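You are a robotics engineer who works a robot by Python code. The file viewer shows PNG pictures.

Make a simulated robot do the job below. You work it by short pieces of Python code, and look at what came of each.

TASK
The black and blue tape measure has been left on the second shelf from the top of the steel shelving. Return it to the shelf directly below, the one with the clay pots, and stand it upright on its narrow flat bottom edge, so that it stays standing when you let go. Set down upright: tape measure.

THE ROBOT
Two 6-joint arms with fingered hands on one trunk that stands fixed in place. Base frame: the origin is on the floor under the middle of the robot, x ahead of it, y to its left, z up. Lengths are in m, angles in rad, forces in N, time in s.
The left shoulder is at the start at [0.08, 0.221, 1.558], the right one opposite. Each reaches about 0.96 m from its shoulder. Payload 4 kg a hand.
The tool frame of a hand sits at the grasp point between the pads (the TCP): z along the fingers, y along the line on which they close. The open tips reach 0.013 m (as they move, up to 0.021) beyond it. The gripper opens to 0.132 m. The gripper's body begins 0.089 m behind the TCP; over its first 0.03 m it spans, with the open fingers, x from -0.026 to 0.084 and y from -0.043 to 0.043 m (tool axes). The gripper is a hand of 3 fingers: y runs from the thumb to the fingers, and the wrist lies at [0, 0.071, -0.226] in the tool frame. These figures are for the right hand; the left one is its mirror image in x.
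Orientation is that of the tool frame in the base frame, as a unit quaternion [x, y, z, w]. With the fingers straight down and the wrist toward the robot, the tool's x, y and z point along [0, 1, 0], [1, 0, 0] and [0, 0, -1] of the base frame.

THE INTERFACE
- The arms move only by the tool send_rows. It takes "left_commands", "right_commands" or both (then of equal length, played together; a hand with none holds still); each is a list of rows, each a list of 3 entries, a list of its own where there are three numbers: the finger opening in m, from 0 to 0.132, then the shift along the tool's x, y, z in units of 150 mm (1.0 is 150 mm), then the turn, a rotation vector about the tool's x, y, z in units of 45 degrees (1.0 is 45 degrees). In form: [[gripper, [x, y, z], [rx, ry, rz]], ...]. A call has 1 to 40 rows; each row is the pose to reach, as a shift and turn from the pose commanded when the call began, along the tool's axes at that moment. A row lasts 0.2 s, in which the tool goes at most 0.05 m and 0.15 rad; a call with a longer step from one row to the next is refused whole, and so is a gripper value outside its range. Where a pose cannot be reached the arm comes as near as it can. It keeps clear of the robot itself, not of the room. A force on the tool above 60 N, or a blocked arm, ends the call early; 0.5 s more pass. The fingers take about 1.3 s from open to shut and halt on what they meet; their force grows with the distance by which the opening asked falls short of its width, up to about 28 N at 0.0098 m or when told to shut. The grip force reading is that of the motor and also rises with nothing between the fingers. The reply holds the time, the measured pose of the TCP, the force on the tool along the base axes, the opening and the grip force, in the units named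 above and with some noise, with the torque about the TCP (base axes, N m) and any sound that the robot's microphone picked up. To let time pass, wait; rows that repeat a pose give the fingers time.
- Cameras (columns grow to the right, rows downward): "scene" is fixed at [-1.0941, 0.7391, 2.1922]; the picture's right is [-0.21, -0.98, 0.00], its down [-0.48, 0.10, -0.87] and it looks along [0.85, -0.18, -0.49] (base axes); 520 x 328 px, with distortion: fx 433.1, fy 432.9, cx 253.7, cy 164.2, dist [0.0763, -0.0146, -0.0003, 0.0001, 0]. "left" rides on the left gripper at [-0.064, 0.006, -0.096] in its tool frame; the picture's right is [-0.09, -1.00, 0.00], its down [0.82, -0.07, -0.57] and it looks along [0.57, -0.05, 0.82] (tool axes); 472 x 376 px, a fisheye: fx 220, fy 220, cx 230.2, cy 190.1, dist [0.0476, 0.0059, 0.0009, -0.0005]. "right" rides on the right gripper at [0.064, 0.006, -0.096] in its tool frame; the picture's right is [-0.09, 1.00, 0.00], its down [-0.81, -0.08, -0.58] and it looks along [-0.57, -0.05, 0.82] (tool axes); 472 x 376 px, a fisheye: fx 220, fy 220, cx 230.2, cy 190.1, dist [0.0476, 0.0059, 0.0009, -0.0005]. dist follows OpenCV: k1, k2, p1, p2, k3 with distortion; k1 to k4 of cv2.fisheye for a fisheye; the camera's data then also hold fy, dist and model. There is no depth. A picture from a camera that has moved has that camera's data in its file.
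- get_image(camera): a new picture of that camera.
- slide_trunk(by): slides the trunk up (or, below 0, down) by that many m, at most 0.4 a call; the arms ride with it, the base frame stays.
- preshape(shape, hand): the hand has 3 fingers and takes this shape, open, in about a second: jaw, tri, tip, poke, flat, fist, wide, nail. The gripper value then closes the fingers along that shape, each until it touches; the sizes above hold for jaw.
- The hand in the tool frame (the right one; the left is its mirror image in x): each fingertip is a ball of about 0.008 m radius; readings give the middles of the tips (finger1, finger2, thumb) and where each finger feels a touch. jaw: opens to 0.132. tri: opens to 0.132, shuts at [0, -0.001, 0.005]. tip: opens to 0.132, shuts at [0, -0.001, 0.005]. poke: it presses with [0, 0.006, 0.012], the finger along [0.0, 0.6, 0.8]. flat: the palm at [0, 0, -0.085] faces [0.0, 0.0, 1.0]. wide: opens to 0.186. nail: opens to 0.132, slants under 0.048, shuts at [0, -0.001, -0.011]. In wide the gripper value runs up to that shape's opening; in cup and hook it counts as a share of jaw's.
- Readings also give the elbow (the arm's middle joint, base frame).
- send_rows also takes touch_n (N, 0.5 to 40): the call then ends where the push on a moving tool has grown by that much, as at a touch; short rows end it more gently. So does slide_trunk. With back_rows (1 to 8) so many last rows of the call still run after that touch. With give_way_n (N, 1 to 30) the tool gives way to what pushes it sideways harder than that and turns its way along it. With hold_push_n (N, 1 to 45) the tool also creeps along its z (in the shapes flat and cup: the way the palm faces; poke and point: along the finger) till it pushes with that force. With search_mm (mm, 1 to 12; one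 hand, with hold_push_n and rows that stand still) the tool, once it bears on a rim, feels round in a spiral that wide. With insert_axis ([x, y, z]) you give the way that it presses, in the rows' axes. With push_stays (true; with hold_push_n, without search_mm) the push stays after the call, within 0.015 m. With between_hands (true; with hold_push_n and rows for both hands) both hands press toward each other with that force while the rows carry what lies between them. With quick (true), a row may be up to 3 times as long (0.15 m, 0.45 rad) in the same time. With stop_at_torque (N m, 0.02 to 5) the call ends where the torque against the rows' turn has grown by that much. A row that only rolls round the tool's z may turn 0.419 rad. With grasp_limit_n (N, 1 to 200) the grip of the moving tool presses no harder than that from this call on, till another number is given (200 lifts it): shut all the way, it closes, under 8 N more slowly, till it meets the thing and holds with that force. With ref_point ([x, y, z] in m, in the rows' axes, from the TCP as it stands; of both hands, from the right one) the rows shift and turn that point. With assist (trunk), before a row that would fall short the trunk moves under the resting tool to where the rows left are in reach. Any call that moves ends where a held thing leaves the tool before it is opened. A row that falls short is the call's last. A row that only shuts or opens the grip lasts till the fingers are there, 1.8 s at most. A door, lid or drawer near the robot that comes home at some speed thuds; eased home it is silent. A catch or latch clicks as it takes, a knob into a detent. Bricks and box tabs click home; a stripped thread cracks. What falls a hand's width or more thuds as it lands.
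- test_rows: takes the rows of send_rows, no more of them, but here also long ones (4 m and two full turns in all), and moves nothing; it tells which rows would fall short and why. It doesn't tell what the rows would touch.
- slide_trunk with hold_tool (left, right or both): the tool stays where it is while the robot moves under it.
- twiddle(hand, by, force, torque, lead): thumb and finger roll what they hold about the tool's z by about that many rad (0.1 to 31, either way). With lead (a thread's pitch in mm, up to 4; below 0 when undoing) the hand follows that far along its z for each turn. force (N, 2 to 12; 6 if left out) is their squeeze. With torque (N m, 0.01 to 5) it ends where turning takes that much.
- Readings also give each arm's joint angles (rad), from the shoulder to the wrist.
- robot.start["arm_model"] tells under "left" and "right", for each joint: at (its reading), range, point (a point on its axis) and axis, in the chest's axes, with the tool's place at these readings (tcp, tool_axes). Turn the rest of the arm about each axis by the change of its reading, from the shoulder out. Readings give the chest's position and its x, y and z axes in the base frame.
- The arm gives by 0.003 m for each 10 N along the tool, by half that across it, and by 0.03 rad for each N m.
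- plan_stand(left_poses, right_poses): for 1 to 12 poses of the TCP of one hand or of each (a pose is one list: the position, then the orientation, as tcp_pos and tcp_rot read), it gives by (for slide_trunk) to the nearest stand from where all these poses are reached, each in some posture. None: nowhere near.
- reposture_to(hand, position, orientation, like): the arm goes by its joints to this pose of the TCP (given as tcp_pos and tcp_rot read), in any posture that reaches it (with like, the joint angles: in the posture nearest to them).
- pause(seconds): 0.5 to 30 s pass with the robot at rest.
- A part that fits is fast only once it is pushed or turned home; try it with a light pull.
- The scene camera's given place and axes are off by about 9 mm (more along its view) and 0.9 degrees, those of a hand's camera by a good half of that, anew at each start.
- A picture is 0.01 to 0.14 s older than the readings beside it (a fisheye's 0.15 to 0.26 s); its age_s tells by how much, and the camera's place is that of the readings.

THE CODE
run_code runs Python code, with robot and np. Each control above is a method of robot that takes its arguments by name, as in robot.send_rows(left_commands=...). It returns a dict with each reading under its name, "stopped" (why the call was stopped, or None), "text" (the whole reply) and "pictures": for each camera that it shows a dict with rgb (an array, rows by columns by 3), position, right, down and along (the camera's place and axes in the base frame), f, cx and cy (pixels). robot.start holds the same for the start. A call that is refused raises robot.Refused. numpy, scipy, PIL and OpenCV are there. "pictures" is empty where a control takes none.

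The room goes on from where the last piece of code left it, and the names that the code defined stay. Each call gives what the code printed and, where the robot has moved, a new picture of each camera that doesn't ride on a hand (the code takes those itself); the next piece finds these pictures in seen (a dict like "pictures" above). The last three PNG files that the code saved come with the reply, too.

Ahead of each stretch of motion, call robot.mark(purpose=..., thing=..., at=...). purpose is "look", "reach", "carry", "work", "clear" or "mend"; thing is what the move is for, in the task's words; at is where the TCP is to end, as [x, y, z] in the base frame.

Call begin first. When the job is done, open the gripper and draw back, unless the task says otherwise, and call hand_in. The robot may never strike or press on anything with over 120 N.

Request:
begin()

```text
The code runs in /workdir/runs/start0.
time: 0.0
left_tcp_pos: [0.7283, 0.2214, 1.0281]
left_tcp_rot: [0.685, 0.685, 0.175, 0.176]
left_ft_force: [-0.2, 0.2, 0.9]
left_torque: [-0.02, 0.02, 0.02]
left_width: 0.1321
left_grasp_force: 0.1
left_shape: jaw
left_fingertips: [[-0.0119, 0.0738, 0.0047], [0.0117, 0.074, 0.0052], [-0.0002, -0.0755, 0.0044]]
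left_joint angles: [0.0, 0.641, 0.0, 0.988, 0.0, -1.824, 0.0]
left_elbow: [0.3348, 0.2202, 1.2806]
right_tcp_pos: [0.6006, -0.2209, 0.9428]
right_tcp_rot: [0.707, 0.707, -0.001, -0.001]
right_ft_force: [0.3, 0.2, 0.1]
right_torque: [0.04, 0.0, 0.04]
right_width: 0.132
right_grasp_force: 0.0
right_shape: jaw
right_fingertips: [[0.0123, 0.074, 0.0042], [-0.012, 0.0734, 0.0045], [0.0003, -0.075, 0.004]]
right_joint angles: [0.0, 0.675, 0.0, 0.653, 0.0, -2.025, 0.0]
right_elbow: [0.3429, -0.2208, 1.2889]
trunk travel left (down, up): [-0.811, 0.029]
chest position: [0.0062, 0.0, 1.5589]
chest axes: [[1.0, 0.0, -0.0036], [0.0, 1.0, 0.0], [0.0036, 0.0, 1.0]]
at 0 s; pictures: scene
```

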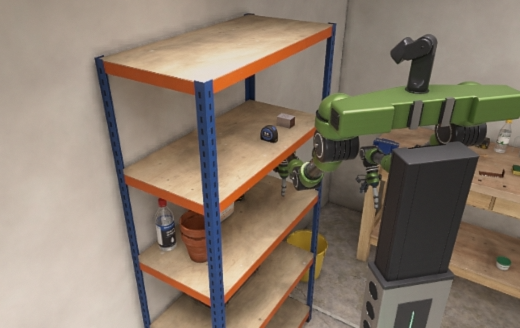

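```python
from PIL import Image
import cv2, json
def save(p,name,s=2):
    im=Image.fromarray(p['rgb']); im=im.resize((im.width*s,im.height*s),Image.LANCZOS); im.save(name)
P={}
for c in ['scene','left','right']:
    r=robot.get_image(camera=c)
    p=r['pictures'][c]; P[c]=p
    print({k:v for k,v in p.items() if k!='rgb'})
    save(p,c+'.png',3 if c=='scene' else 2)
print(robot.start['arm_model'])
print(robot.start.keys())
```

```text
{'position': array([-1.0941,  0.7391,  2.1922]), 'right': array([-0.2097, -0.9778,  0.    ]), 'down': array([-0.4765,  0.1022, -0.8732]), 'along': array([ 0.8538, -0.1831, -0.4874]), 'f': 433.1, 'cx': 253.7, 'cy': 164.2, 'fy': 432.9, 'dist': array([ 0.0763, -0.0146, -0.0003,  0.0001,  0.    ]), 'model': 'radial', 'age_s': 0.131}
{'position': array([0.6877, 0.1559, 1.1154]), 'right': array([-0.8744, -0.0936, -0.4761]), 'down': array([-0.3422,  0.8146,  0.4683]), 'along': array([ 0.3439,  0.5724, -0.7444]), 'f': 220.0, 'cx': 230.2, 'cy': 190.1, 'fy': 220.0, 'dist': array([ 0.0476,  0.0059,  0.0009, -0.0005]), 'model': 'fisheye', 'age_s': 0.226}
{'position': array([ 0.6065, -0.1563,  1.0381]), 'right': array([ 0.9957, -0.0924, -0.0024]), 'down': array([-0.0741, -0.8133,  0.5772]), 'along': array([-0.0553, -0.5745, -0.8166]), 'f': 220.0, 'cx': 230.2, 'cy': 190.1, 'fy': 220.0, 'dist': array([ 0.0476,  0.0059,  0.0009, -0.0005]), 'model': 'fisheye', 'age_s': 0.228}
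{'left': {'at': [0.00017, 0.64106, 0.0, 0.98751, 0.00052, -1.82422, 0.00052], 'range': [[-1.8675, 1.8675], [-1.15192, 2.16421], [0.0, 0.0], [0.03491, 2.56563], [-2.86234, 2.86234], [-2.00713, 2.00713], [-3.00197, 3.00197]], 'point': [[0.074, 0.2208, 0.104], [0.0744, 0.2208, 0.0004], [0.142, 0.2208, -0.0895], [0.33, 0.2208, -0.2765], [0.4416, 0.2208, -0.3077], [0.6737, 0.2209, -0.2935], [0.6603, 0.2208, -0.3622]], 'axis': [[-0.0036, 0.0, 1.0], [0.0001, -1.0, 0.0], [0.0, 0.0, 0.0], [0.0001, -1.0, 0.0], [-0.9981, -0.0001, -0.0612], [0.0001, -1.0, 0.0005], [0.191, 0.0005, 0.9816]], 'slides': [False, False, False, False, False, False, False], 'tcp': [0.7212, 0.2208, -0.5251], 'tool_axes': [[-0.0007, 1.0, -0.0004], [0.8747, 0.0008, 0.4846], [0.4846, 0.0, -0.8747]]}, 'right': {'at': [0.0, 0.67614, 0.0, 0.65206, 0.0, -2.02388, 0.0], 'range': [[-1.8675, 1.8675], [-1.15192, 2.16421], [0.0, 0.0], [0.03491, 2.56563], [-2.86234, 2.86234], [-2.00713, 2.00713], [-3.00197, 3.00197]], 'point': [[0.074, -0.2209, 0.104], [0.0744, -0.2209, 0.0004], [0.1451, -0.2209, -0.0871], [0.3396, -0.2209, -0.2674], [0.4369, -0.2209, -0.3302], [0.6629, -0.2209, -0.3853], [0.6182, -0.2209, -0.4392]], 'axis': [[0.0036, 0.0, -1.0], [0.0, -1.0, 0.0], [0.0, 0.0, 0.0], [0.0, -1.0, 0.0], [0.9716, 0.0, -0.2368], [0.0, -1.0, 0.0], [-0.6382, 0.0, -0.7699]], 'slides': [False, False, False, False, False, False, False], 'tcp': [0.5935, -0.2209, -0.6113], 'tool_axes': [[0.0, 1.0, -0.0001], [1.0, 0.0, 0.006], [0.006, -0.0001, -1.0]]}}
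dict_keys(['stopped', 'text', 'time', 'left_tcp_pos', 'left_tcp_rot', 'left_ft_force', 'left_torque', 'left_width', 'left_grasp_force', 'left_shape', 'left_fingertips', 'left_joint angles', 'left_elbow', 'right_tcp_pos', 'right_tcp_rot', 'right_ft_force', 'right_torque', 'right_width', 'right_grasp_force', 'right_shape', 'right_fingertips', 'right_joint angles', 'right_elbow', 'trunk travel left (down, up)', 'chest position', 'chest axes', 'pictures', 'arm_model'])
at 0 s; pictures: scene.png, left.png, right.png
```

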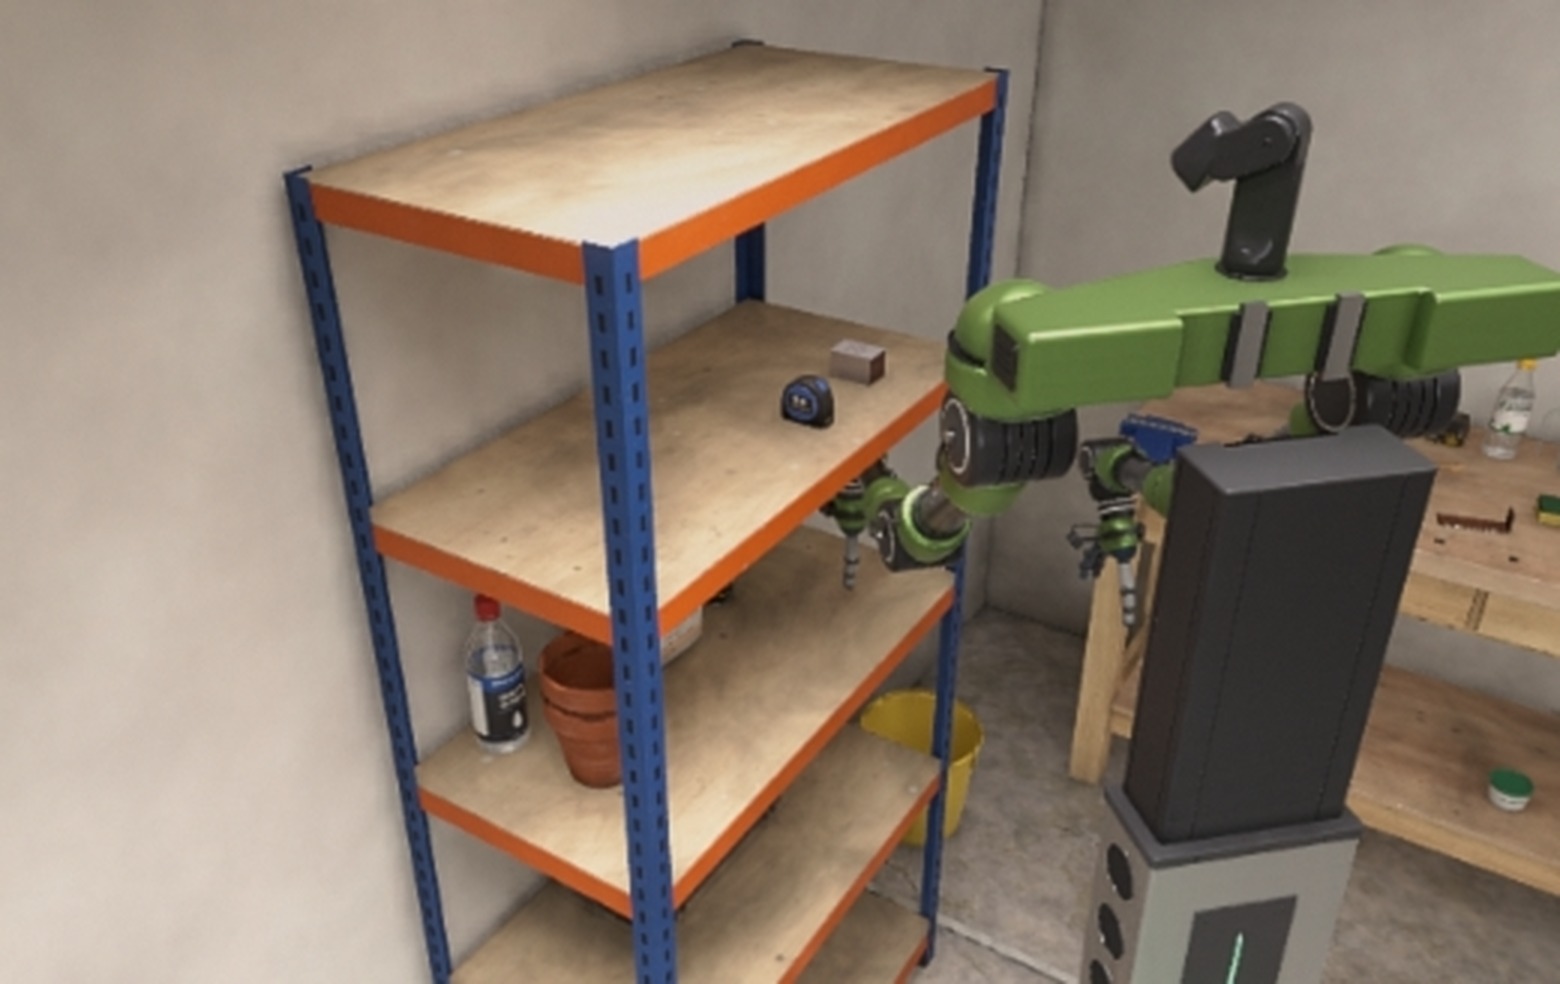

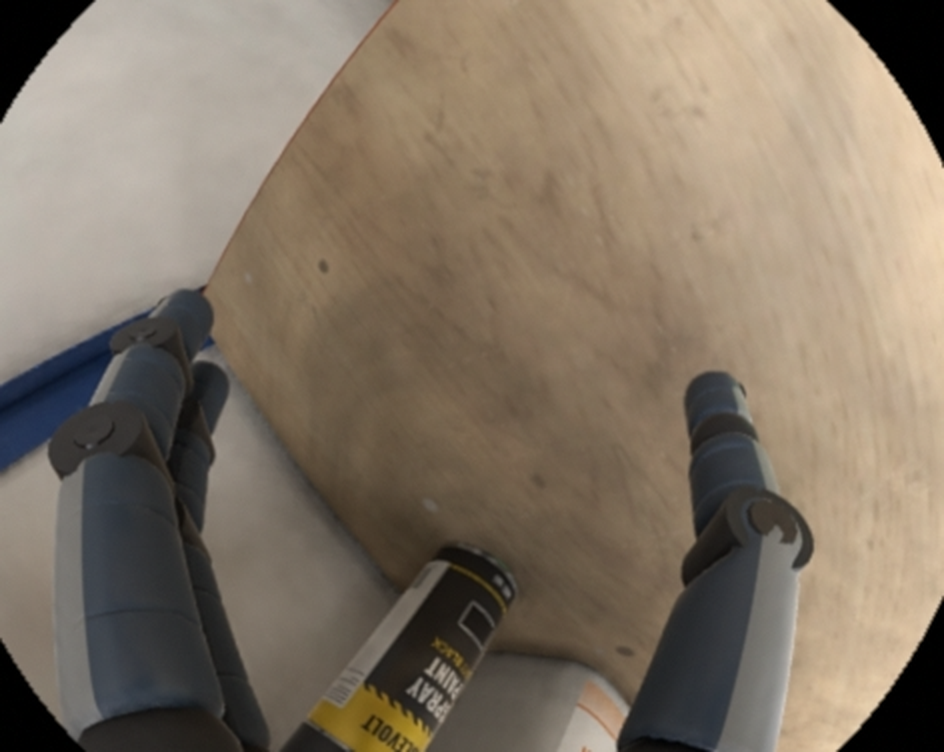

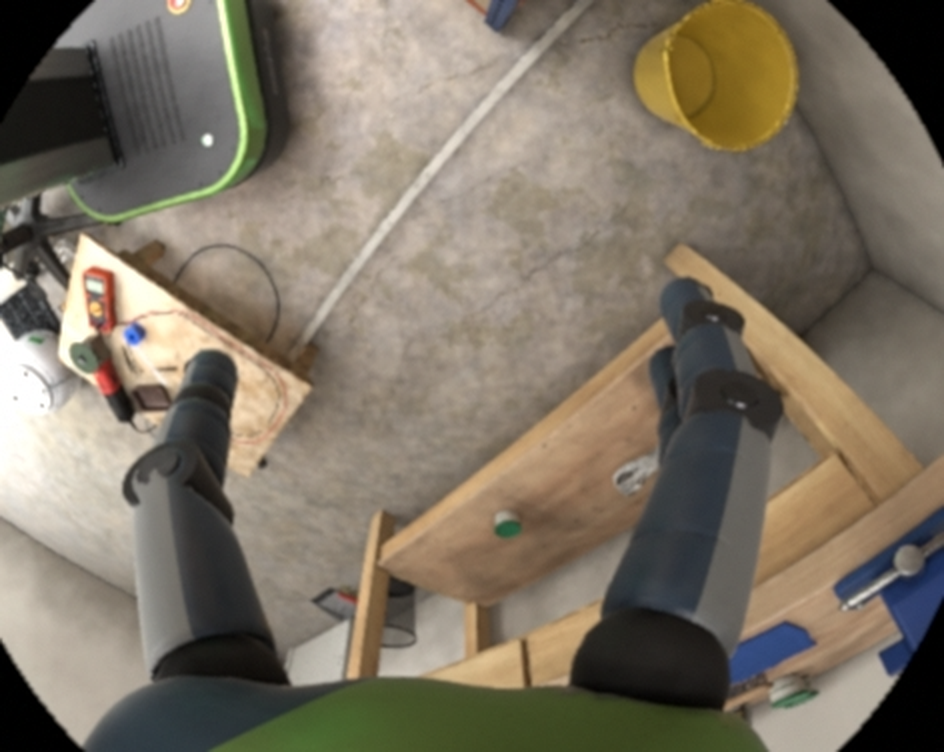

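```python
ims=[robot.get_image(camera='scene')['pictures']['scene']['rgb'].astype(float) for i in range(8)]
avg=np.mean(ims,0).astype(np.uint8)
Image.fromarray(avg).save('avg_raw.png')
def crop(rgb,x0,y0,x1,y1,s,name,grid=10):
    im=Image.fromarray(rgb[y0:y1,x0:x1]).resize(((x1-x0)*s,(y1-y0)*s),Image.BICUBIC)
    a=np.array(im)
    if grid:
        for x in range((x0//grid+1)*grid,x1,grid):
            X=int((x-x0+0.5)*s); cv2.line(a,(X,0),(X,8),(255,255,0),1); cv2.putText(a,str(x),(X-12,20),0,0.4,(255,255,0),1)
        for y in range((y0//grid+1)*grid,y1,grid):
            Y=int((y-y0+0.5)*s); cv2.line(a,(0,Y),(8,Y),(255,255,0),1); cv2.putText(a,str(y),(10,Y+4),0,0.4,(255,255,0),1)
    Image.fromarray(a).save(name)
crop(avg,245,100,325,160,14,'c1.png')
crop(avg,80,0,350,170,5,'c2.png')
crop(avg,110,150,340,328,6,'c3.png')
```

```text
at 0 s; pictures: c1.png, c2.png, c3.png
```

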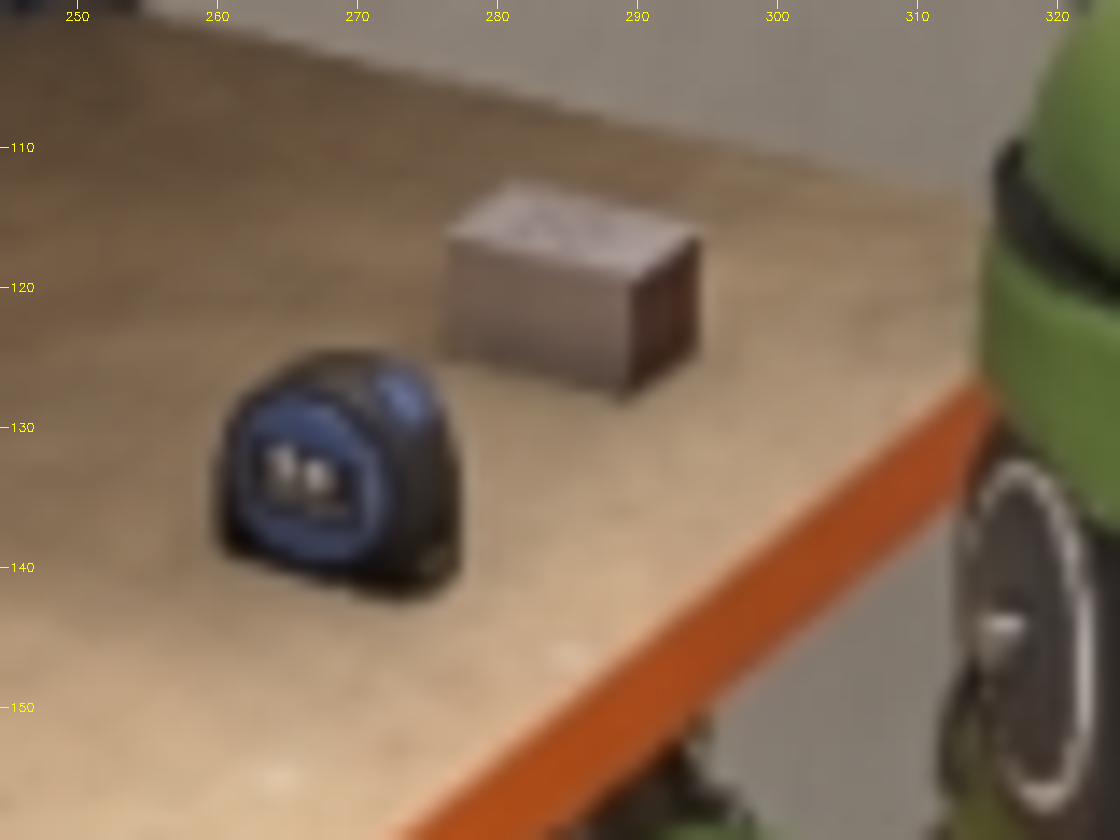

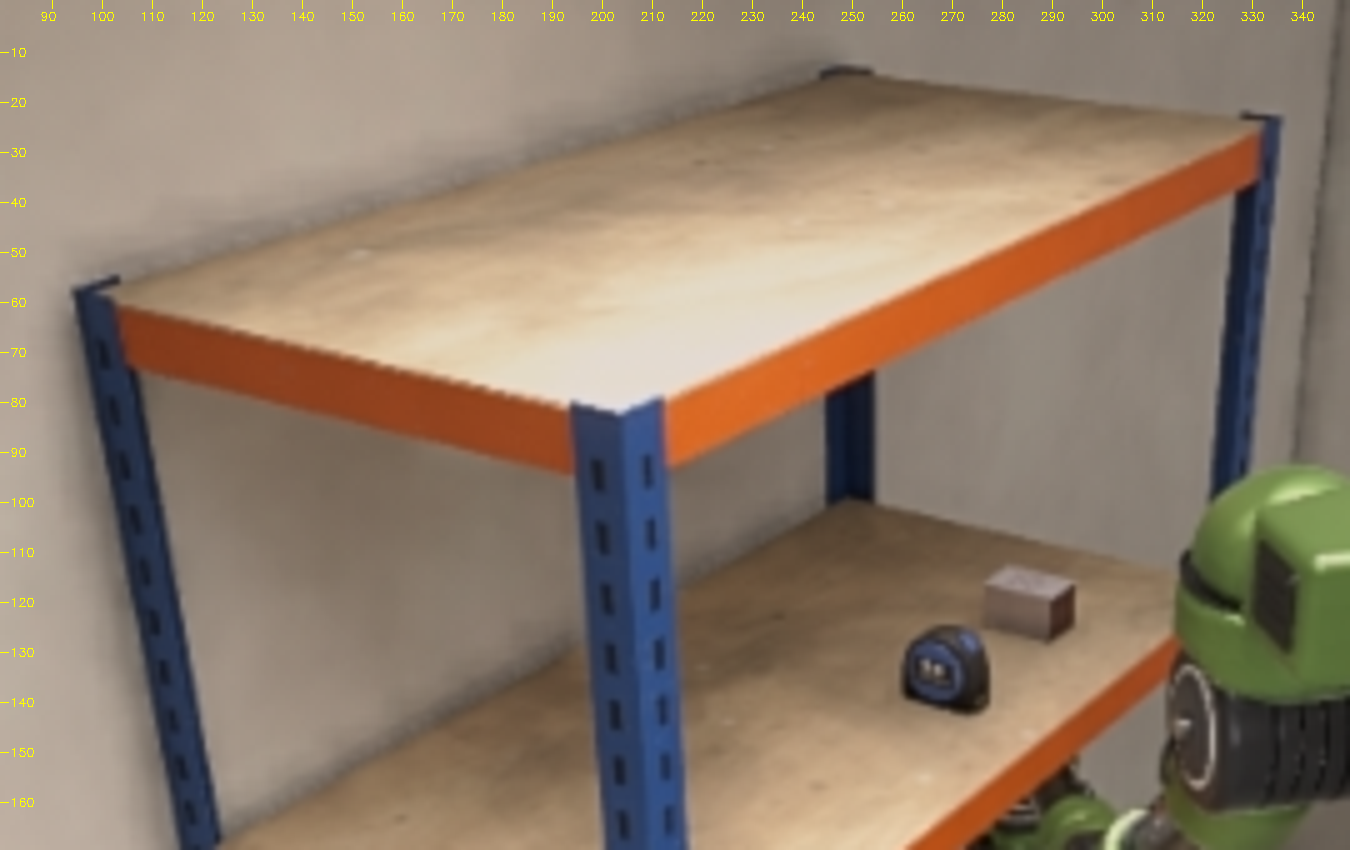

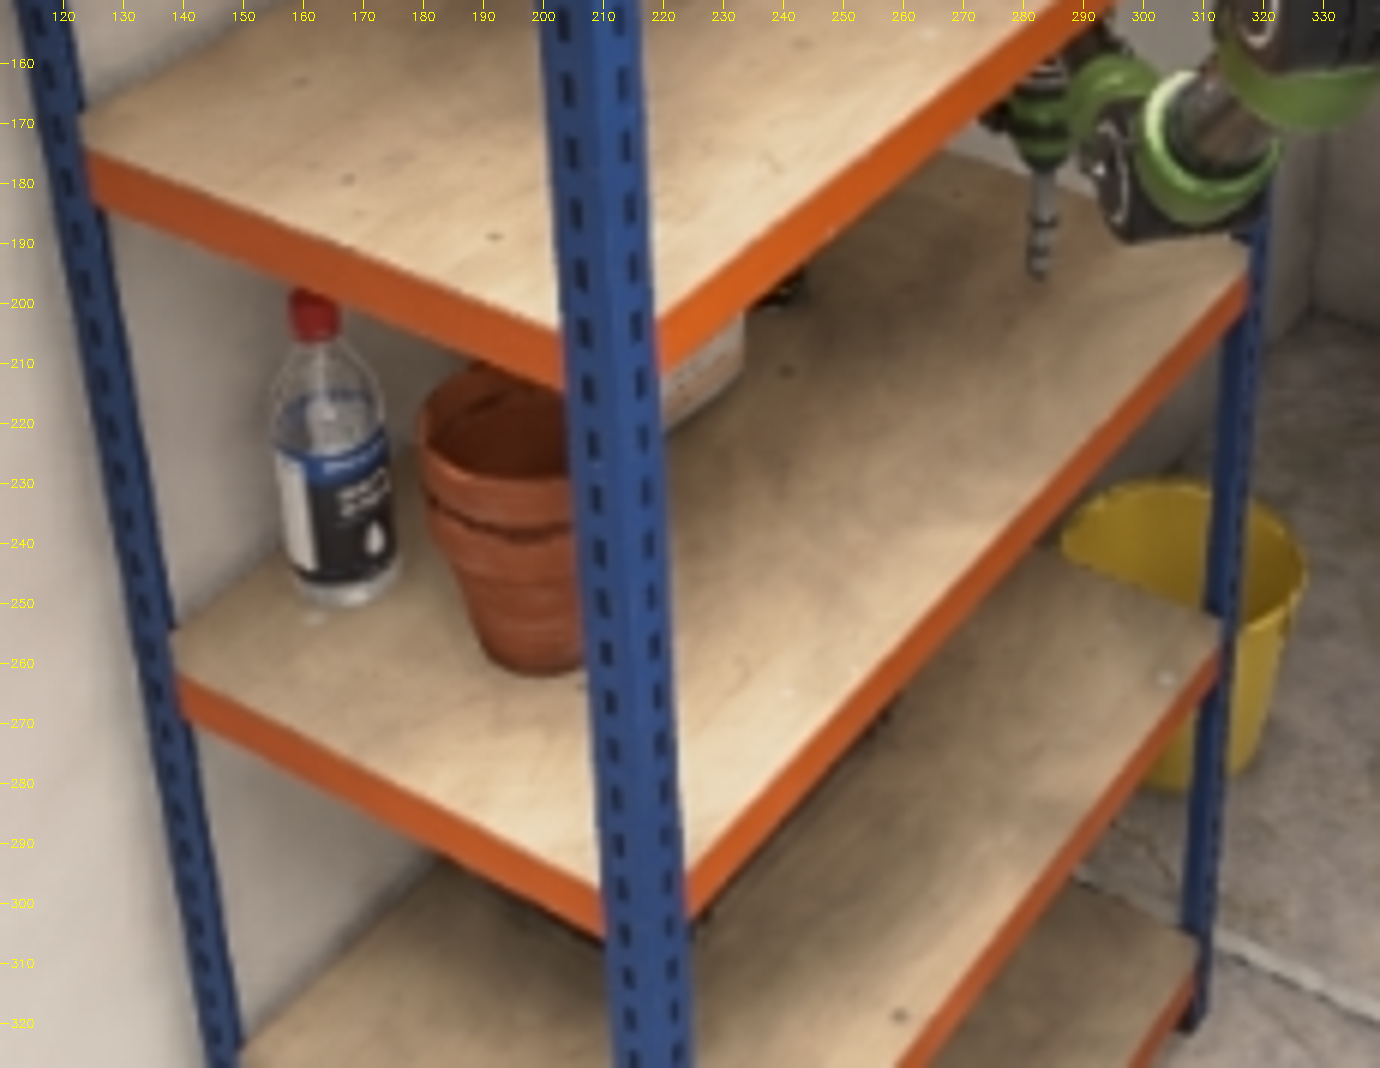

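```python
from scipy.spatial.transform import Rotation as Rot
from scipy.optimize import least_squares
def camR(p): return np.array([p['right'],p['down'],p['along']]).T
def proj(p,X,dR=None,dt=None):
    X=np.atleast_2d(X).astype(float); R=camR(p); c=np.array(p['position'])
    if dR is not None: R=Rot.from_rotvec(dR).as_matrix()@R
    if dt is not None: c=c+dt
    q=(X-c)@R
    d=p['dist']
    if p['model']=='fisheye':
        r=np.hypot(q[:,0],q[:,1]); th=np.arctan2(r,q[:,2])
        td=th*(1+d[0]*th**2+d[1]*th**4+d[2]*th**6+d[3]*th**8)
        x=q[:,0]/np.maximum(r,1e-9)*td; y=q[:,1]/np.maximum(r,1e-9)*td
    else:
        a=q[:,0]/q[:,2]; b=q[:,1]/q[:,2]; r2=a*a+b*b; k=1+d[0]*r2+d[1]*r2**2+d[4]*r2**3
        x=a*k+2*d[2]*a*b+d[3]*(r2+2*a*a); y=b*k+d[2]*(r2+2*b*b)+2*d[3]*a*b
    return np.c_[p['f']*x+p['cx'],p['fy']*y+p['cy']]
def ray(p,uv,dR=None):
    K=np.array([[p['f'],0,p['cx']],[0,p['fy'],p['cy']],[0,0,1.]])
    if p['model']=='fisheye':
        x=(uv[0]-p['cx'])/p['f']; y=(uv[1]-p['cy'])/p['fy']; td=np.hypot(x,y); th=td; d=p['dist']
        for i in range(30): th=td/(1+d[0]*th**2+d[1]*th**4+d[2]*th**6+d[3]*th**8)
        v=np.array([x/td*np.sin(th),y/td*np.sin(th),np.cos(th)])
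    else:
        n=cv2.undistortPoints(np.array([[uv]],float),K,np.array(p['dist']))[0,0]; v=np.array([n[0],n[1],1]); v/=np.linalg.norm(v)
    R=camR(p)
    if dR is not None: R=Rot.from_rotvec(dR).as_matrix()@R
    return R@v
def onz(p,uv,z,dR=None,dt=np.zeros(3)):
    r=ray(p,uv,dR); c=p['position']+dt; return c+r*(z-c[2])/r[2]
S=P['scene']; st=robot.start
def toolpt(r,h,x): return np.array(r[h+'_tcp_pos'])+Rot.from_quat(r[h+'_tcp_rot']).apply(x)
for h in ['left','right']:
    for t in st[h+'_fingertips']: print(h,proj(S,toolpt(st,h,t)), proj(P[h],toolpt(st,h,t))*2)
print(onz(S,(309,321.5),0), onz(P['right'],(249,14),0))
def sh(x,u,v,z):
    c,s=np.cos(x[2]),np.sin(x[2]); return np.array([x[0]+u*c-v*s,x[1]+u*s+v*c,z])
def lineres(p,uv,a,b,dR,dt):
    r=ray(p,uv,dR); c=p['position']+dt; n=np.cross(a-c,b-c); n/=np.linalg.norm(n); return (r@n)*p['f']
def res(x):
    W,D,H,h2,h3,h4=x[3:9]; dR=x[9:12]; dt=x[12:15]; dRl=x[15:18]; dtl=x[18:21]; o=[]
    for uv,q in [((203.8,82.3),(0,0,H)),((336,22.7),(W,0,H)),((94,57.3),(0,D,H)),((248.5,12.5),(W,D,H)),((310,321),(W,0,0)),((249.5,98.7),(W-.003,D-.003,h2))]:
        o+=list(proj(S,sh(x,*q),dR,dt)[0]-uv)
    e=.003
    for uv in [(218.7,202.3),(273,159.3),(314.3,126.6)]: o.append(lineres(S,uv,sh(x,0,e,h2),sh(x,W,e,h2),dR,dt))
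    for uv in [(123.5,173.8),(203,205.3)]: o.append(lineres(S,uv,sh(x,e,0,h2),sh(x,e,D,h2),dR,dt))
    for uv in [(270,104),(300,111)]: o.append(lineres(S,uv,sh(x,W-e,0,h2),sh(x,W-e,D,h2),dR,dt))
    for uv in [(223.5,296),(317.5,195.3)]: o.append(lineres(S,uv,sh(x,0,e,h3),sh(x,W,e,h3),dR,dt))
    for uv in [(139,261.5),(209.5,298.3)]: o.append(lineres(S,uv,sh(x,e,0,h3),sh(x,e,D,h3),dR,dt))
    for uv in [(268,175),(290,181)]: o.append(lineres(S,uv,sh(x,W-e,0,h3),sh(x,W-e,D,h3),dR,dt))
    for uv in [(258.5,327),(313,257.5)]: o.append(lineres(S,uv,sh(x,0,e,h4),sh(x,W,e,h4),dR,dt))
    L=P['left']
    for uv in [(197,0),(140,78),(104,142)]: o.append(lineres(L,uv,sh(x,W-e,0,h3),sh(x,W-e,D,h3),dRl,dtl))
    for uv in [(112,180),(152,237),(197,293)]: o.append(lineres(L,uv,sh(x,0,D-e,h3),sh(x,W,D-e,h3),dRl,dtl))
    o+=list((proj(P['right'],sh(x,W,0,0))[0]-(250,15))/2.5)
    o+=list(proj(S,toolpt(st,'left',st['left_fingertips'][2]),dR,dt)[0]-(282.5,194.3))
    o+=list(proj(S,toolpt(st,'right',st['right_fingertips'][2]),dR,dt)[0]-(376.5,207))
    o+=list(dR/0.009)+list(dt/0.006)+list(dRl/0.005)+list(dtl/0.003)
    return np.array(o)
x0=np.r_[0,0.6,-0.6,1,0.45,1.8,1.35,0.95,0.5,np.zeros(12)]
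f=least_squares(res,x0); X=f.x
np.set_printoptions(precision=4,suppress=True,linewidth=150)
print(X, f.fun); print(np.sqrt(np.diag(np.linalg.inv(f.jac.T@f.jac))))
for q in [(0,0),(X[3],0),(0,X[4]),(X[3],X[4])]: print(sh(X,*q,0))
dR=X[9:12];dt=X[12:15]
def tosh(p):
    c,s=np.cos(X[2]),np.sin(X[2]); d=np.array(p)[:2]-X[:2]; return np.array([d[0]*c+d[1]*s,-d[0]*s+d[1]*c,p[2]])
for uv in [(260.5,139),(273.5,142.6),(277.3,140.3),(276.2,125),(289.3,128.3),(294.4,124.7)]:
    w=onz(S,uv,X[6],dR,dt); print(uv,w,tosh(w))
for uv in [(200,258),(167,246),(233,211),(242,198)]:
    w=onz(S,uv,X[7],dR,dt); print(uv,w,tosh(w))
print(tosh(st['left_tcp_pos']),tosh(st['left_elbow']),tosh([.08,.221,1.558]),tosh([.08,-.221,1.558]))
```

```text
left [[276.99085325 170.8385213 ]] [[200.18034521 310.82067493]]
left [[272.58499758 171.3355974 ]] [[216.70794654 378.85540513]]
left [[281.04087343 196.10557036]] [[703.26236914 385.09092941]]
right [[359.0969445  193.60831833]] [[724.8197344  307.39912388]]
right [[363.47098287 193.19938627]] [[705.33883642 378.79836087]]
right [[374.01515246 209.26271381]] [[216.47482227 383.79803677]]
[0.70024357 0.00086543 0.        ] [0.69818737 0.0060858  0.        ]
[ 0.0639  0.6348 -0.7831  0.8974  0.4447  1.8029  1.3769  0.9557  0.5348  0.0045  0.002   0.0015  0.0018 -0.0002 -0.0016  0.0007 -0.002  -0.0005
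 -0.0008  0.0013 -0.0003] [-0.0997 -0.3305  0.2944  0.3741  0.0485 -0.2208  0.0545  0.4418  0.7572 -0.9085  0.0444  0.3486 -0.2643 -0.1283 -0.0377  0.269  -0.3247 -0.2692
 -0.4167  0.3902  0.5172  0.4012 -0.0808 -0.4299  0.5641 -0.3701  0.4308  0.6074 -0.1933 -0.4445  0.5954  0.221  -0.7176 -0.1988 -0.0211  0.0868
  0.4099 -0.7033  0.6501  0.4978  0.2209  0.1652  0.3078 -0.0399 -0.2736  0.1432 -0.3951 -0.1091 -0.2722  0.4339 -0.1161]
[0.0054 0.0036 0.0048 0.0047 0.0045 0.0039 0.0039 0.0042 0.012  0.0026 0.0023 0.0033 0.0055 0.0055 0.0052 0.0045 0.0045 0.0045 0.0029 0.0028 0.0027]
[0.0639 0.6348 0.    ]
[0.7    0.0017 0.    ]
[0.3776 0.95   0.    ]
[1.0137 0.3169 0.    ]
(260.5, 139) [0.5335 0.3663 1.3769] [0.5222 0.141  1.3769]
(273.5, 142.6) [0.488  0.3206 1.3769] [0.5222 0.0765 1.3769]
(277.3, 140.3) [0.5057 0.2994 1.3769] [0.5497 0.074  1.3769]
(276.2, 125) [0.6598 0.2641 1.3769] [0.6838 0.1577 1.3769]
(289.3, 128.3) [0.612  0.2159 1.3769] [0.684  0.0898 1.3769]
(294.4, 124.7) [0.6448 0.1823 1.3769] [0.7309 0.0891 1.3769]
(200, 258) [0.3215 0.6729 0.9557] [0.1557 0.2088 0.9557]
(167, 246) [0.4295 0.8049 0.9557] [0.1391 0.3785 0.9557]
(233, 211) [0.6238 0.4818 0.9557] [0.5048 0.2865 0.9557]
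(242, 198) [0.7261 0.4179 0.9557] [0.6223 0.3134 0.9557]
[0.7625 0.1757 1.0281] [ 0.4845 -0.1027  1.2806] [ 0.3033 -0.2819  1.558 ] [ 0.6151 -0.5952  1.558 ]
at 0 s; pictures: none, as the robot has not moved
```

```python
AM=robot.start['arm_model']
CH0=np.array(st['chest position']); CHR=np.array(st['chest axes']).T
print(CH0,CHR)
U=np.array([np.cos(X[2]),np.sin(X[2]),0]); V=np.array([-np.sin(X[2]),np.cos(X[2]),0]); Z=np.array([0,0,1.])
def S2B(u,v,z): return sh(X,u,v,z)
IDX=[0,1,3,4,5,6]
def fk(h,q,dz=0):
    m=AM[h]; R=np.eye(3); t=np.zeros(3); pts=[]
    for i in range(7):
        p=np.array(m['point'][i]); a=np.array(m['axis'][i]); pts.append(R@p+t)
        if i==2: continue
        Ri=Rot.from_rotvec(a/np.linalg.norm(a)*(q[i]-m['at'][i])).as_matrix()
        t=t+R@(p-Ri@p); R=R@Ri
    tcp=R@np.array(m['tcp'])+t; Rt=R@np.array(m['tool_axes']).T
    c=CH0+[0,0,dz]
    return CHR@tcp+c, CHR@Rt, np.array(pts)@CHR.T+c
for h in AM:
    p,R,pts=fk(h,st[h+'_joint angles']); print(p,st[h+'_tcp_pos'],pts[3],st[h+'_elbow'], Rot.from_matrix(R).as_quat())
def ik(h,pos,R,q0,dz=0):
    rg=np.array(AM[h]['range'])[IDX]
    def f(x):
        q=np.zeros(7); q[IDX]=x; p,Rr,_=fk(h,q,dz); return np.r_[p-pos,0.3*Rot.from_matrix(Rr@R.T).as_rotvec()]
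    s=least_squares(f,np.clip(np.array(q0)[IDX],rg[:,0]+1e-4,rg[:,1]-1e-4),bounds=(rg[:,0],rg[:,1]))
    q=np.zeros(7); q[IDX]=s.x; return q,np.linalg.norm(s.fun)
def ori(h,pitch,yaw=0):
    Rz=Rot.from_rotvec(Z*np.radians(yaw)).as_matrix(); u=Rz@U; v=Rz@V; a=np.radians(pitch)
    z=v*np.cos(a)-Z*np.sin(a); y=-u if h=='left' else u
    return np.array([np.cross(y,z),y,z]).T
for h in ['left','right']:
  for pitch in [0,10,20,30,45,60]:
    for q0 in [[0,0,0,2,0,-1,-1.5 ],[0,0,0,2,0,-1,1.5 ]]:
        q,e=ik(h,S2B(0.538,0.105,1.412),ori(h,pitch),q0)
        if e<0.03: print(h,pitch,q,round(e,4),tosh(fk(h,q)[2][3]),tosh(fk(h,q)[2][5]))
```

```text
[0.0062 0.     1.5589] [[ 1.      0.      0.0036]
 [ 0.      1.      0.    ]
 [-0.0036  0.      1.    ]]
[0.7257 0.2208 1.0314] [0.7283, 0.2214, 1.0281] [0.3352 0.2208 1.2812] [0.3348, 0.2202, 1.2806] [0.6848 0.6849 0.176  0.1759]
[ 0.5969 -0.2209  0.9452] [0.6006, -0.2209, 0.9428] [ 0.3445 -0.2209  1.29  ] [0.3429, -0.2208, 1.2889] [0.7071 0.7071 0.0003 0.0004]
left 0 [-0.0093 -0.1716  0.      2.5656 -0.1418 -0.8222  1.6645] 0.0051 [ 0.2848 -0.3003  1.1831] [ 0.4711 -0.1183  1.4081]
left 0 [-0.0093 -0.1716  0.      2.5656 -0.1418 -0.8222  1.6645] 0.0051 [ 0.2848 -0.3003  1.1831] [ 0.4711 -0.1183  1.4081]
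left 10 [-0.0158 -0.0427  0.      2.5656 -0.137  -1.0775  1.7541] 0.0208 [ 0.3196 -0.2665  1.1828] [ 0.4847 -0.1073  1.4394]
left 20 [ 0.0086  0.1227  0.      2.5656 -0.0802 -1.3893  1.8279] 0.0275 [ 0.3626 -0.2222  1.1916] [ 0.4918 -0.0913  1.4824]
left 30 [ 0.0656  0.2843  0.      2.5656  0.0262 -1.6941  1.9163] 0.0226 [ 0.3975 -0.1754  1.2098] [ 0.4865 -0.0743  1.5264]
left 45 [ 0.1639  0.4444  0.      2.5601  0.2283 -2.0071  2.1046] 0.0012 [ 0.418  -0.1231  1.2368] [ 0.4673 -0.0545  1.5704]
right 0 [-0.8018  0.4048  0.      1.8363  0.9198 -0.918   0.8977] 0.0 [ 0.6129 -0.4122  1.2293] [ 0.6087 -0.1206  1.412 ]
right 0 [-0.8018  0.4048  0.      1.8363  0.9198 -0.918   0.8977] 0.0 [ 0.6129 -0.4122  1.2293] [ 0.6087 -0.1206  1.412 ]
right 10 [-0.8017  0.4716  0.      1.8623  0.7922 -1.0931  1.1378] 0.0 [ 0.6126 -0.3906  1.2422] [ 0.6087 -0.1172  1.4512]
right 10 [-0.8017  0.4716  0.      1.8623  0.7922 -1.0931  1.1378] 0.0 [ 0.6126 -0.3906  1.2422] [ 0.6087 -0.1172  1.4512]
right 20 [-0.8015  0.5568  0.      1.8505  0.7236 -1.2726  1.3229] 0.0 [ 0.6123 -0.3644  1.2607] [ 0.6087 -0.107   1.4891]
right 20 [-0.8015  0.5568  0.      1.8505  0.7236 -1.2726  1.3229] 0.0 [ 0.6123 -0.3644  1.2607] [ 0.6087 -0.107   1.4891]
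right 30 [-0.801   0.6536  0.      1.8012  0.6937 -1.4405  1.4718] 0.0 [ 0.612  -0.3366  1.2844] [ 0.6087 -0.0904  1.5248]
right 30 [-0.801   0.6536  0.      1.8012  0.6937 -1.4405  1.4718] 0.0 [ 0.612  -0.3366  1.2844] [ 0.6087 -0.0904  1.5248]
right 45 [-0.8001  0.8088  0.      1.6605  0.6921 -1.6523  1.6495] 0.0 [ 0.6118 -0.2973  1.3276] [ 0.6087 -0.0545  1.5715]
right 45 [-0.8001  0.8088  0.      1.6605  0.6921 -1.6523  1.6495] 0.0 [ 0.6118 -0.2973  1.3276] [ 0.6087 -0.0545  1.5715]
right 60 [-0.7992  0.9686  0.      1.4429  0.7163 -1.8069  1.7845] 0.0 [ 0.6117 -0.2642  1.3779] [ 0.6087 -0.0078  1.6074]
right 60 [-0.7992  0.9686  0.      1.4429  0.7163 -1.8069  1.7845] 0.0 [ 0.6117 -0.2642  1.3779] [ 0.6087 -0.0078  1.6074]
at 0 s; pictures: none, as the robot has not moved
```

```python
from scipy.spatial.transform import Slerp
from scipy.interpolate import CubicSpline, PchipInterpolator
W_,D_,H_,h2,h3,h4=X[3:9]
for z in [1.40,1.45,1.5]:
    print(z,[onz(S,np.array(uv)/3,z,dR,dt)[:2] for uv in [(1177,447),(1385,425),(1437,467),(1222,493)]])
def pose(r,h): return np.array(r[h+'_tcp_pos']),Rot.from_quat(r[h+'_tcp_rot']).as_matrix()
def mkrows(p0,R0,poses,g):
    g=np.broadcast_to(g,(len(poses),)); rows=[]; pp,Rp=p0,R0; ms=mr=0
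    for (p,R),gg in zip(poses,g):
        rows.append([float(gg),[float(a) for a in R0.T@(p-p0)/0.15],[float(a) for a in Rot.from_matrix(R0.T@R).as_rotvec()/(np.pi/4)]])
        ms=max(ms,np.linalg.norm(p-pp)); mr=max(mr,Rot.from_matrix(Rp.T@R).magnitude()); pp,Rp=p,R
    print('max step',round(ms,4),round(mr,4)); return rows
boxes=[]
for hz in [H_,h2,h3,h4]:
    boxes+=[((0,0,hz-0.02),(W_,D_,hz)),((0,0,hz-0.05),(W_,0.02,hz)),((W_-0.02,0,hz-0.05),(W_,D_,hz))]
for u in [0,W_-0.04]:
    for v in [0,D_-0.04]: boxes.append(((u,v,0),(u+0.04,v+0.04,H_)))
def spheres(h,q,g=0.132):
    p,R,pts=fk(h,q); o=[]
    for t in np.linspace(0,1,8): o.append((pts[1]*(1-t)+pts[3]*t,0.06,'upper'))
    for t in np.linspace(0,1,10): o.append((pts[3]*(1-t)+pts[5]*t,0.05,'fore'))
    s=1 if h=='right' else -1
    for x,r,n in [((0,0.025,-0.172),.045,'wr'),((0,0,-0.125),.045,'body'),((0.064*s,0,-0.105),.03,'cam'),((0,g/2+.009,0.004),.01,'f'),((0.012,g/2+.009,0.004),.01,'f'),((-0.012,g/2+.009,0.004),.01,'f'),((0,-g/2-.009,0.004),.01,'th'),((0,0.06,-0.04),.028,'f2'),((0,-0.06,-0.04),.02,'th2')]:
        o.append((p+R@np.array(x),r,n))
    return o
def clear(sp):
    best=(9,'')
    for c,r,n in sp:
        c=tosh(c)
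        for lo,hi in boxes:
            d=np.linalg.norm(np.maximum(0,np.maximum(np.array(lo)-c,c-np.array(hi))))-r
            if d<best[0]: best=(round(d,3),n)
    return best
def mutual(a,b): return min((round(np.linalg.norm(c-d)-r-s,3),n,m) for c,r,n in a for d,s,m in b)
def ease(n,a=0.2):
    t=np.arange(1,n+1)/n; v=1/(1-a)
    return np.where(t<a,v*t*t/(2*a),np.where(t>1-a,1-v*(1-t)**2/(2*a),v*(t-a/2)))
def Lori(p):
    a=np.radians(p); z=np.array([np.cos(a),0,-np.sin(a)]); x=np.array([0,1.,0]); return np.array([x,np.cross(z,x),z]).T
N=24
pL,RL=pose(st,'left'); pR,RR=pose(st,'right')
s=ease(N)
kl=[0,0.2,0.45,0.7,1]
Lp=PchipInterpolator(kl,[pL,[0.63,0.221,1.05],[0.48,0.221,1.06],[0.34,0.225,1.05],[0.19,0.235,0.96]])
La=PchipInterpolator(kl,[61.3,42,36,42,68])
Lposes=[(Lp(t),Lori(La(t))) for t in s]
PIT=25
pre=S2B(0.54,-0.06,1.485); Rg=ori('right',PIT)
print(tosh(pR))
kr=[0,0.35,0.7,1]
Rp=CubicSpline(kr,[pR,S2B(0.83,-0.2,1.17),S2B(0.64,-0.14,1.40),pre],bc_type='natural')
sl=Slerp([0,1],Rot.from_matrix([RR,Rg]))
Rposes=[(Rp(t),sl(t).as_matrix()) for t in s]
ql=st['left_joint angles']; qr=st['right_joint angles']
for (a,A),(b,B) in zip(Lposes,Rposes):
    ql,e1=ik('left',a,A,ql); qr,e2=ik('right',b,B,qr); sa=spheres('left',ql); sb=spheres('right',qr)
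    print(ql[IDX].round(2),round(e1,3),clear(sa),qr[IDX].round(2),round(e2,3),clear(sb),mutual(sa,sb))
print(fk('left',ql)[2])
lr=mkrows(pL,RL,Lposes,0.132); rr=mkrows(pR,RR,Rposes,0.132)
print(robot.test_rows(left_commands=lr,right_commands=rr)['text'])
```

```text
1.4 [array([ 0.2864, -0.1086]), array([ 0.2852, -0.4049]), array([ 0.1656, -0.3942]), array([ 0.1617, -0.1028])]
1.45 [array([ 0.1992, -0.055 ]), array([ 0.1981, -0.3326]), array([ 0.0861, -0.3225]), array([ 0.0824, -0.0496])]
1.5 [array([ 0.112 , -0.0014]), array([ 0.111 , -0.2602]), array([ 0.0065, -0.2508]), array([0.0031, 0.0037])]
[ 0.984  -0.2279  0.9428]
[ 0.    0.63  0.99 -0.   -1.81 -0.  ] 0.0 (np.float64(0.006), 'fore') [-0.    0.7   0.61  0.01 -2.01  0.  ] 0.001 (np.float64(0.156), 'cam') (np.float64(0.269), 'cam', 'cam')
[ 0.    0.58  1.09 -0.   -1.82 -0.  ] 0.0 (np.float64(0.014), 'fore') [-0.    0.71  0.59  0.03 -2.01  0.01] 0.011 (np.float64(0.151), 'cam') (np.float64(0.262), 'cam', 'cam')
[ 0.    0.49  1.23 -0.   -1.81 -0.  ] 0.0 (np.float64(0.022), 'fore') [-0.    0.74  0.56  0.07 -2.01  0.02] 0.028 (np.float64(0.142), 'cam') (np.float64(0.251), 'cam', 'cam')
[ 0.    0.39  1.39 -0.   -1.79 -0.  ] 0.0 (np.float64(0.023), 'th') [-0.01  0.8   0.48  0.13 -2.01  0.04] 0.05 (np.float64(0.13), 'cam') (np.float64(0.238), 'cam', 'cam')
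[ 0.    0.27  1.55  0.   -1.75 -0.  ] 0.0 (np.float64(0.024), 'th') [-0.01  0.91  0.32  0.19 -2.01  0.05] 0.077 (np.float64(0.114), 'cam') (np.float64(0.229), 'cam', 'cam')
[ 0.    0.16  1.69  0.   -1.72 -0.  ] 0.0 (np.float64(0.023), 'fore') [-0.02  1.08  0.03  0.25 -1.94  0.04] 0.101 (np.float64(0.101), 'cam') (np.float64(0.228), 'cam', 'cam')
[ 0.    0.07  1.8   0.   -1.71 -0.  ] 0.0 (np.float64(0.024), 'fore') [-0.03  1.12  0.03  0.33 -2.    0.06] 0.126 (np.float64(0.084), 'cam') (np.float64(0.234), 'cam', 'cam')
[ 0.   -0.03  1.91  0.   -1.68 -0.  ] 0.0 (np.float64(0.029), 'th') [-0.05  1.14  0.03  0.41 -2.01  0.1 ] 0.153 (np.float64(0.062), 'cam') (np.float64(0.229), 'cam', 'th')
[ 0.   -0.13  2.01  0.   -1.66 -0.  ] 0.0 (np.float64(0.03), 'th') [-0.08  1.17  0.03  0.49 -2.01  0.15] 0.181 (np.float64(0.034), 'cam') (np.float64(0.212), 'cam', 'th')
[ 0.   -0.22  2.09  0.   -1.63 -0.  ] 0.0 (np.float64(0.031), 'th') [-0.12  1.21  0.03  0.58 -2.01  0.21] 0.209 (np.float64(-0.001), 'cam') (np.float64(0.204), 'cam', 'th')
[ 0.   -0.31  2.17  0.   -1.61 -0.  ] 0.0 (np.float64(0.04), 'th') [-0.17  1.26  0.03  0.66 -2.01  0.3 ] 0.235 (np.float64(-0.03), 'cam') (np.float64(0.189), 'f', 'th')
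[ 0.   -0.4   2.23  0.   -1.59 -0.  ] 0.0 (np.float64(0.054), 'th') [-0.22  1.32  0.03  0.74 -2.01  0.41] 0.259 (np.float64(-0.029), 'body') (np.float64(0.181), 'f', 'th')
[ 0.01 -0.47  2.28  0.   -1.58 -0.01] 0.0 (np.float64(0.071), 'th') [-0.29  1.39  0.03  0.82 -2.01  0.53] 0.278 (np.float64(-0.045), 'body') (np.float64(0.202), 'f', 'th')
[ 0.01 -0.55  2.32  0.   -1.58 -0.01] 0.0 (np.float64(0.089), 'th') [-0.34  1.46  0.03  0.88 -2.01  0.64] 0.293 (np.float64(-0.042), 'wr') (np.float64(0.244), 'f', 'th')
[ 0.02 -0.62  2.36  0.   -1.58 -0.02] 0.0 (np.float64(0.108), 'th') [-0.4   1.54  0.03  0.92 -2.01  0.74] 0.303 (np.float64(-0.05), 'fore') (np.float64(0.287), 'upper', 'upper')
[ 0.03 -0.69  2.39  0.   -1.57 -0.03] 0.0 (np.float64(0.127), 'th') [-0.44  1.6   0.03  0.96 -2.01  0.83] 0.31 (np.float64(-0.036), 'fore') (np.float64(0.281), 'upper', 'upper')
[ 0.05 -0.74  2.41  0.   -1.58 -0.05] 0.0 (np.float64(0.143), 'f') [-0.48  1.66  0.03  0.99 -2.01  0.88] 0.315 (np.float64(-0.013), 'fore') (np.float64(0.274), 'upper', 'upper')
[ 0.07 -0.78  2.41  0.   -1.6  -0.07] 0.0 (np.float64(0.138), 'f') [-0.52  1.7   0.03  0.99 -1.96  0.93] 0.318 (np.float64(0.015), 'fore') (np.float64(0.267), 'upper', 'upper')
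[ 0.09 -0.81  2.39 -0.01 -1.63 -0.09] 0.0 (np.float64(0.131), 'f') [-0.57  1.73  0.03  0.99 -1.88  0.98] 0.321 (np.float64(0.022), 'fore') (np.float64(0.258), 'upper', 'upper')
[ 0.12 -0.82  2.35 -0.02 -1.68 -0.12] 0.0 (np.float64(0.127), 'f') [-0.61  1.76  0.03  0.97 -1.8   1.02] 0.323 (np.float64(0.006), 'fore') (np.float64(0.25), 'upper', 'upper')
[ 0.13 -0.82  2.32 -0.03 -1.71 -0.14] 0.0 (np.float64(0.125), 'f') [-0.64  1.78  0.03  0.96 -1.74  1.05] 0.324 (np.float64(-0.004), 'fore') (np.float64(0.243), 'upper', 'upper')
[ 0.15 -0.81  2.29 -0.04 -1.74 -0.15] 0.0 (np.float64(0.127), 'f') [-0.67  1.79  0.03  0.94 -1.69  1.08] 0.324 (np.float64(-0.01), 'fore') (np.float64(0.237), 'upper', 'upper')
[ 0.15 -0.81  2.27 -0.05 -1.76 -0.16] 0.0 (np.float64(0.128), 'f') [-0.68  1.79  0.03  0.93 -1.65  1.09] 0.325 (np.float64(-0.014), 'fore') (np.float64(0.234), 'upper', 'upper')
[ 0.16 -0.81  2.26 -0.05 -1.77 -0.16] 0.0 (np.float64(0.129), 'f') [-0.69  1.79  0.03  0.93 -1.64  1.1 ] 0.325 (np.float64(-0.015), 'fore') (np.float64(0.233), 'upper', 'upper')
[[ 0.0806  0.2208  1.6626]
 [ 0.0806  0.2208  1.559 ]
 [ 0.0005  0.2082  1.4811]
 [-0.1605  0.1829  1.2719]
 [-0.0572  0.1991  1.2218]
 [ 0.171   0.235   1.1957]
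 [ 0.1494  0.235   1.1291]]
max step 0.0323 0.0853
max step 0.0485 0.0706
right hand would fall short: row 1, 2, 3, 4, 5, 6, 7, 8, 9, 10, 11, 12, 13, 14, 15, 16, 17, 18, 19, 20, 21, 22, 23, 24 (row 1: joint 5 at its end (1 is at the shoulder); short by 0.004 m and 0.0 rad; another posture of the arm reaches the last pose; with assist the robot looks for a place from which the rows are in reach)
left fingertips at the last pose, as now bent (base frame): [[0.259, 0.222, 0.985], [0.259, 0.246, 0.985], [0.121, 0.234, 0.93]]
right fingertips at the last pose, as now bent (base frame): [[0.46, 0.166, 1.494], [0.453, 0.159, 1.473], [0.35, 0.267, 1.484]]
at 0 s; pictures: scene
```

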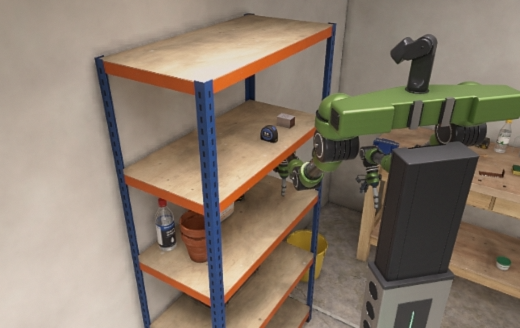

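```python
N=24; s=ease(N)
Lp=PchipInterpolator(kl,[pL,[0.63,0.221,1.055],[0.48,0.221,1.07],[0.34,0.221,1.06],[0.19,0.221,0.96]])
La=PchipInterpolator(kl,[61.3,40,33,40,68])
Lposes=[(Lp(t),Lori(La(t))) for t in s]
qs=np.array(st['right_joint angles'])
qpre,e=ik('right',pre,Rg,[-0.8,0.6,0,1.9,0.7,-1.4,1.4]); print(qpre,e)
p0m,R0m,_=fk('right',qs)
def rq(t):
    w=np.full(7,t); w[0]=t**1.7; w[1]=t**2; w[3]=1-(1-t)**1.4
    q=qs+(qpre-qs)*w; q[1]-=0.22*np.sin(np.pi*t); return q
tt=np.linspace(0,1,200); pp=[fk('right',rq(t)) for t in tt]
dl=np.r_[0,np.cumsum([max(np.linalg.norm(b[0]-a[0]),Rot.from_matrix(a[1].T@b[1]).magnitude()/3) for a,b in zip(pp[:-1],pp[1:])])]
print(dl[-1])
Rposes=[]; ql=st['left_joint angles']
for (a,A),t in zip(Lposes,s):
    q=rq(np.interp(t*dl[-1],dl,tt)); b,B,_=fk('right',q); b=b+(pR-p0m)*(1-t); Rposes.append((b,B))
    ql,e1=ik('left',a,A,ql); sa=spheres('left',ql); sb=spheres('right',q)
    print(round(e1,3),*clear(sa),tosh(b).round(2),q[IDX].round(2),*clear(sb),*mutual(sa,sb))
lr=mkrows(pL,RL,Lposes,0.132); rr=mkrows(pR,RR,Rposes,0.132)
print(robot.test_rows(left_commands=lr,right_commands=rr)['text'])
```

```text
[-0.802   0.5267  0.      2.4033  0.6972 -1.7403  1.7189] 6.880531759690183e-09
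0.8731752601815723
0.0 0.006 fore [ 0.99 -0.23  0.94] [-0.    0.67  0.67  0.   -2.02  0.01] 0.158 cam 0.27 cam cam
0.0 0.014 fore [ 0.99 -0.22  0.95] [-0.    0.66  0.71  0.02 -2.02  0.04] 0.153 cam 0.265 cam cam
0.0 0.022 fore [ 1.   -0.21  0.96] [-0.01  0.64  0.78  0.04 -2.01  0.09] 0.146 cam 0.256 cam cam
0.0 0.025 th [ 1.01 -0.19  0.97] [-0.01  0.61  0.88  0.07 -2.    0.16] 0.134 cam 0.245 cam cam
0.0 0.026 fore [ 1.01 -0.17  0.99] [-0.03  0.57  1.02  0.11 -1.98  0.26] 0.118 cam 0.234 cam cam
0.0 0.023 fore [ 1.01 -0.15  1.02] [-0.06  0.53  1.16  0.15 -1.96  0.38] 0.098 cam 0.226 cam cam
0.0 0.023 fore [ 1.   -0.13  1.06] [-0.1   0.49  1.31  0.2  -1.94  0.49] 0.076 cam 0.221 cam cam
0.0 0.03 fore [ 0.98 -0.1   1.09] [-0.14  0.46  1.45  0.25 -1.92  0.61] 0.056 cam 0.223 cam cam
0.0 0.037 th [ 0.96 -0.09  1.13] [-0.18  0.44  1.57  0.29 -1.91  0.71] 0.042 cam 0.23 cam th2
0.0 0.039 th [ 0.94 -0.07  1.16] [-0.22  0.42  1.68  0.33 -1.89  0.8 ] 0.032 cam 0.228 cam th2
0.0 0.045 th [ 0.91 -0.06  1.2 ] [-0.26  0.42  1.77  0.36 -1.88  0.89] 0.028 cam 0.216 f th2
0.0 0.058 th [ 0.89 -0.04  1.23] [-0.31  0.41  1.86  0.4  -1.86  0.98] 0.022 cam 0.209 f th
0.0 0.074 th [ 0.86 -0.03  1.27] [-0.35  0.41  1.94  0.43 -1.85  1.06] 0.02 cam 0.209 f th
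0.0 0.092 th [ 0.82 -0.03  1.3 ] [-0.4   0.42  2.02  0.46 -1.84  1.13] 0.019 f 0.218 f th
0.0 0.111 th [ 0.79 -0.02  1.33] [-0.44  0.43  2.09  0.49 -1.82  1.21] 0.017 f 0.226 cam upper
0.0 0.131 th [ 0.76 -0.02  1.36] [-0.49  0.44  2.15  0.52 -1.81  1.29] -0.005 th 0.217 cam upper
0.0 0.15 th [ 0.72 -0.02  1.39] [-0.54  0.45  2.21  0.55 -1.8   1.36] -0.004 th 0.21 cam upper
0.0 0.149 f [ 0.68 -0.03  1.41] [-0.59  0.46  2.27  0.58 -1.79  1.44] 0.01 th 0.206 cam upper
0.0 0.141 f [ 0.65 -0.03  1.44] [-0.65  0.48  2.31  0.61 -1.77  1.51] 0.04 th 0.205 cam upper
0.0 0.136 f [ 0.61 -0.04  1.46] [-0.7   0.5   2.35  0.64 -1.76  1.59] 0.067 th 0.205 fore upper
0.0 0.134 f [ 0.58 -0.05  1.47] [-0.74  0.51  2.38  0.67 -1.75  1.64] 0.087 th 0.187 upper body
0.0 0.136 f [ 0.56 -0.06  1.48] [-0.78  0.52  2.4   0.68 -1.75  1.68] 0.1 f 0.17 upper body
0.0 0.138 f [ 0.54 -0.06  1.48] [-0.8   0.52  2.4   0.69 -1.74  1.71] 0.103 f 0.159 upper body
0.0 0.139 f [ 0.54 -0.06  1.49] [-0.8   0.53  2.4   0.7  -1.74  1.72] 0.104 f 0.156 upper body
max step 0.0324 0.0912
max step 0.0457 0.1363
every row is in reach
left fingertips at the last pose, as now bent (base frame): [[0.259, 0.208, 0.985], [0.259, 0.232, 0.985], [0.121, 0.22, 0.93]]
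right fingertips at the last pose, as now bent (base frame): [[0.46, 0.166, 1.494], [0.453, 0.159, 1.473], [0.35, 0.267, 1.484]]
at 0 s; pictures: scene
```

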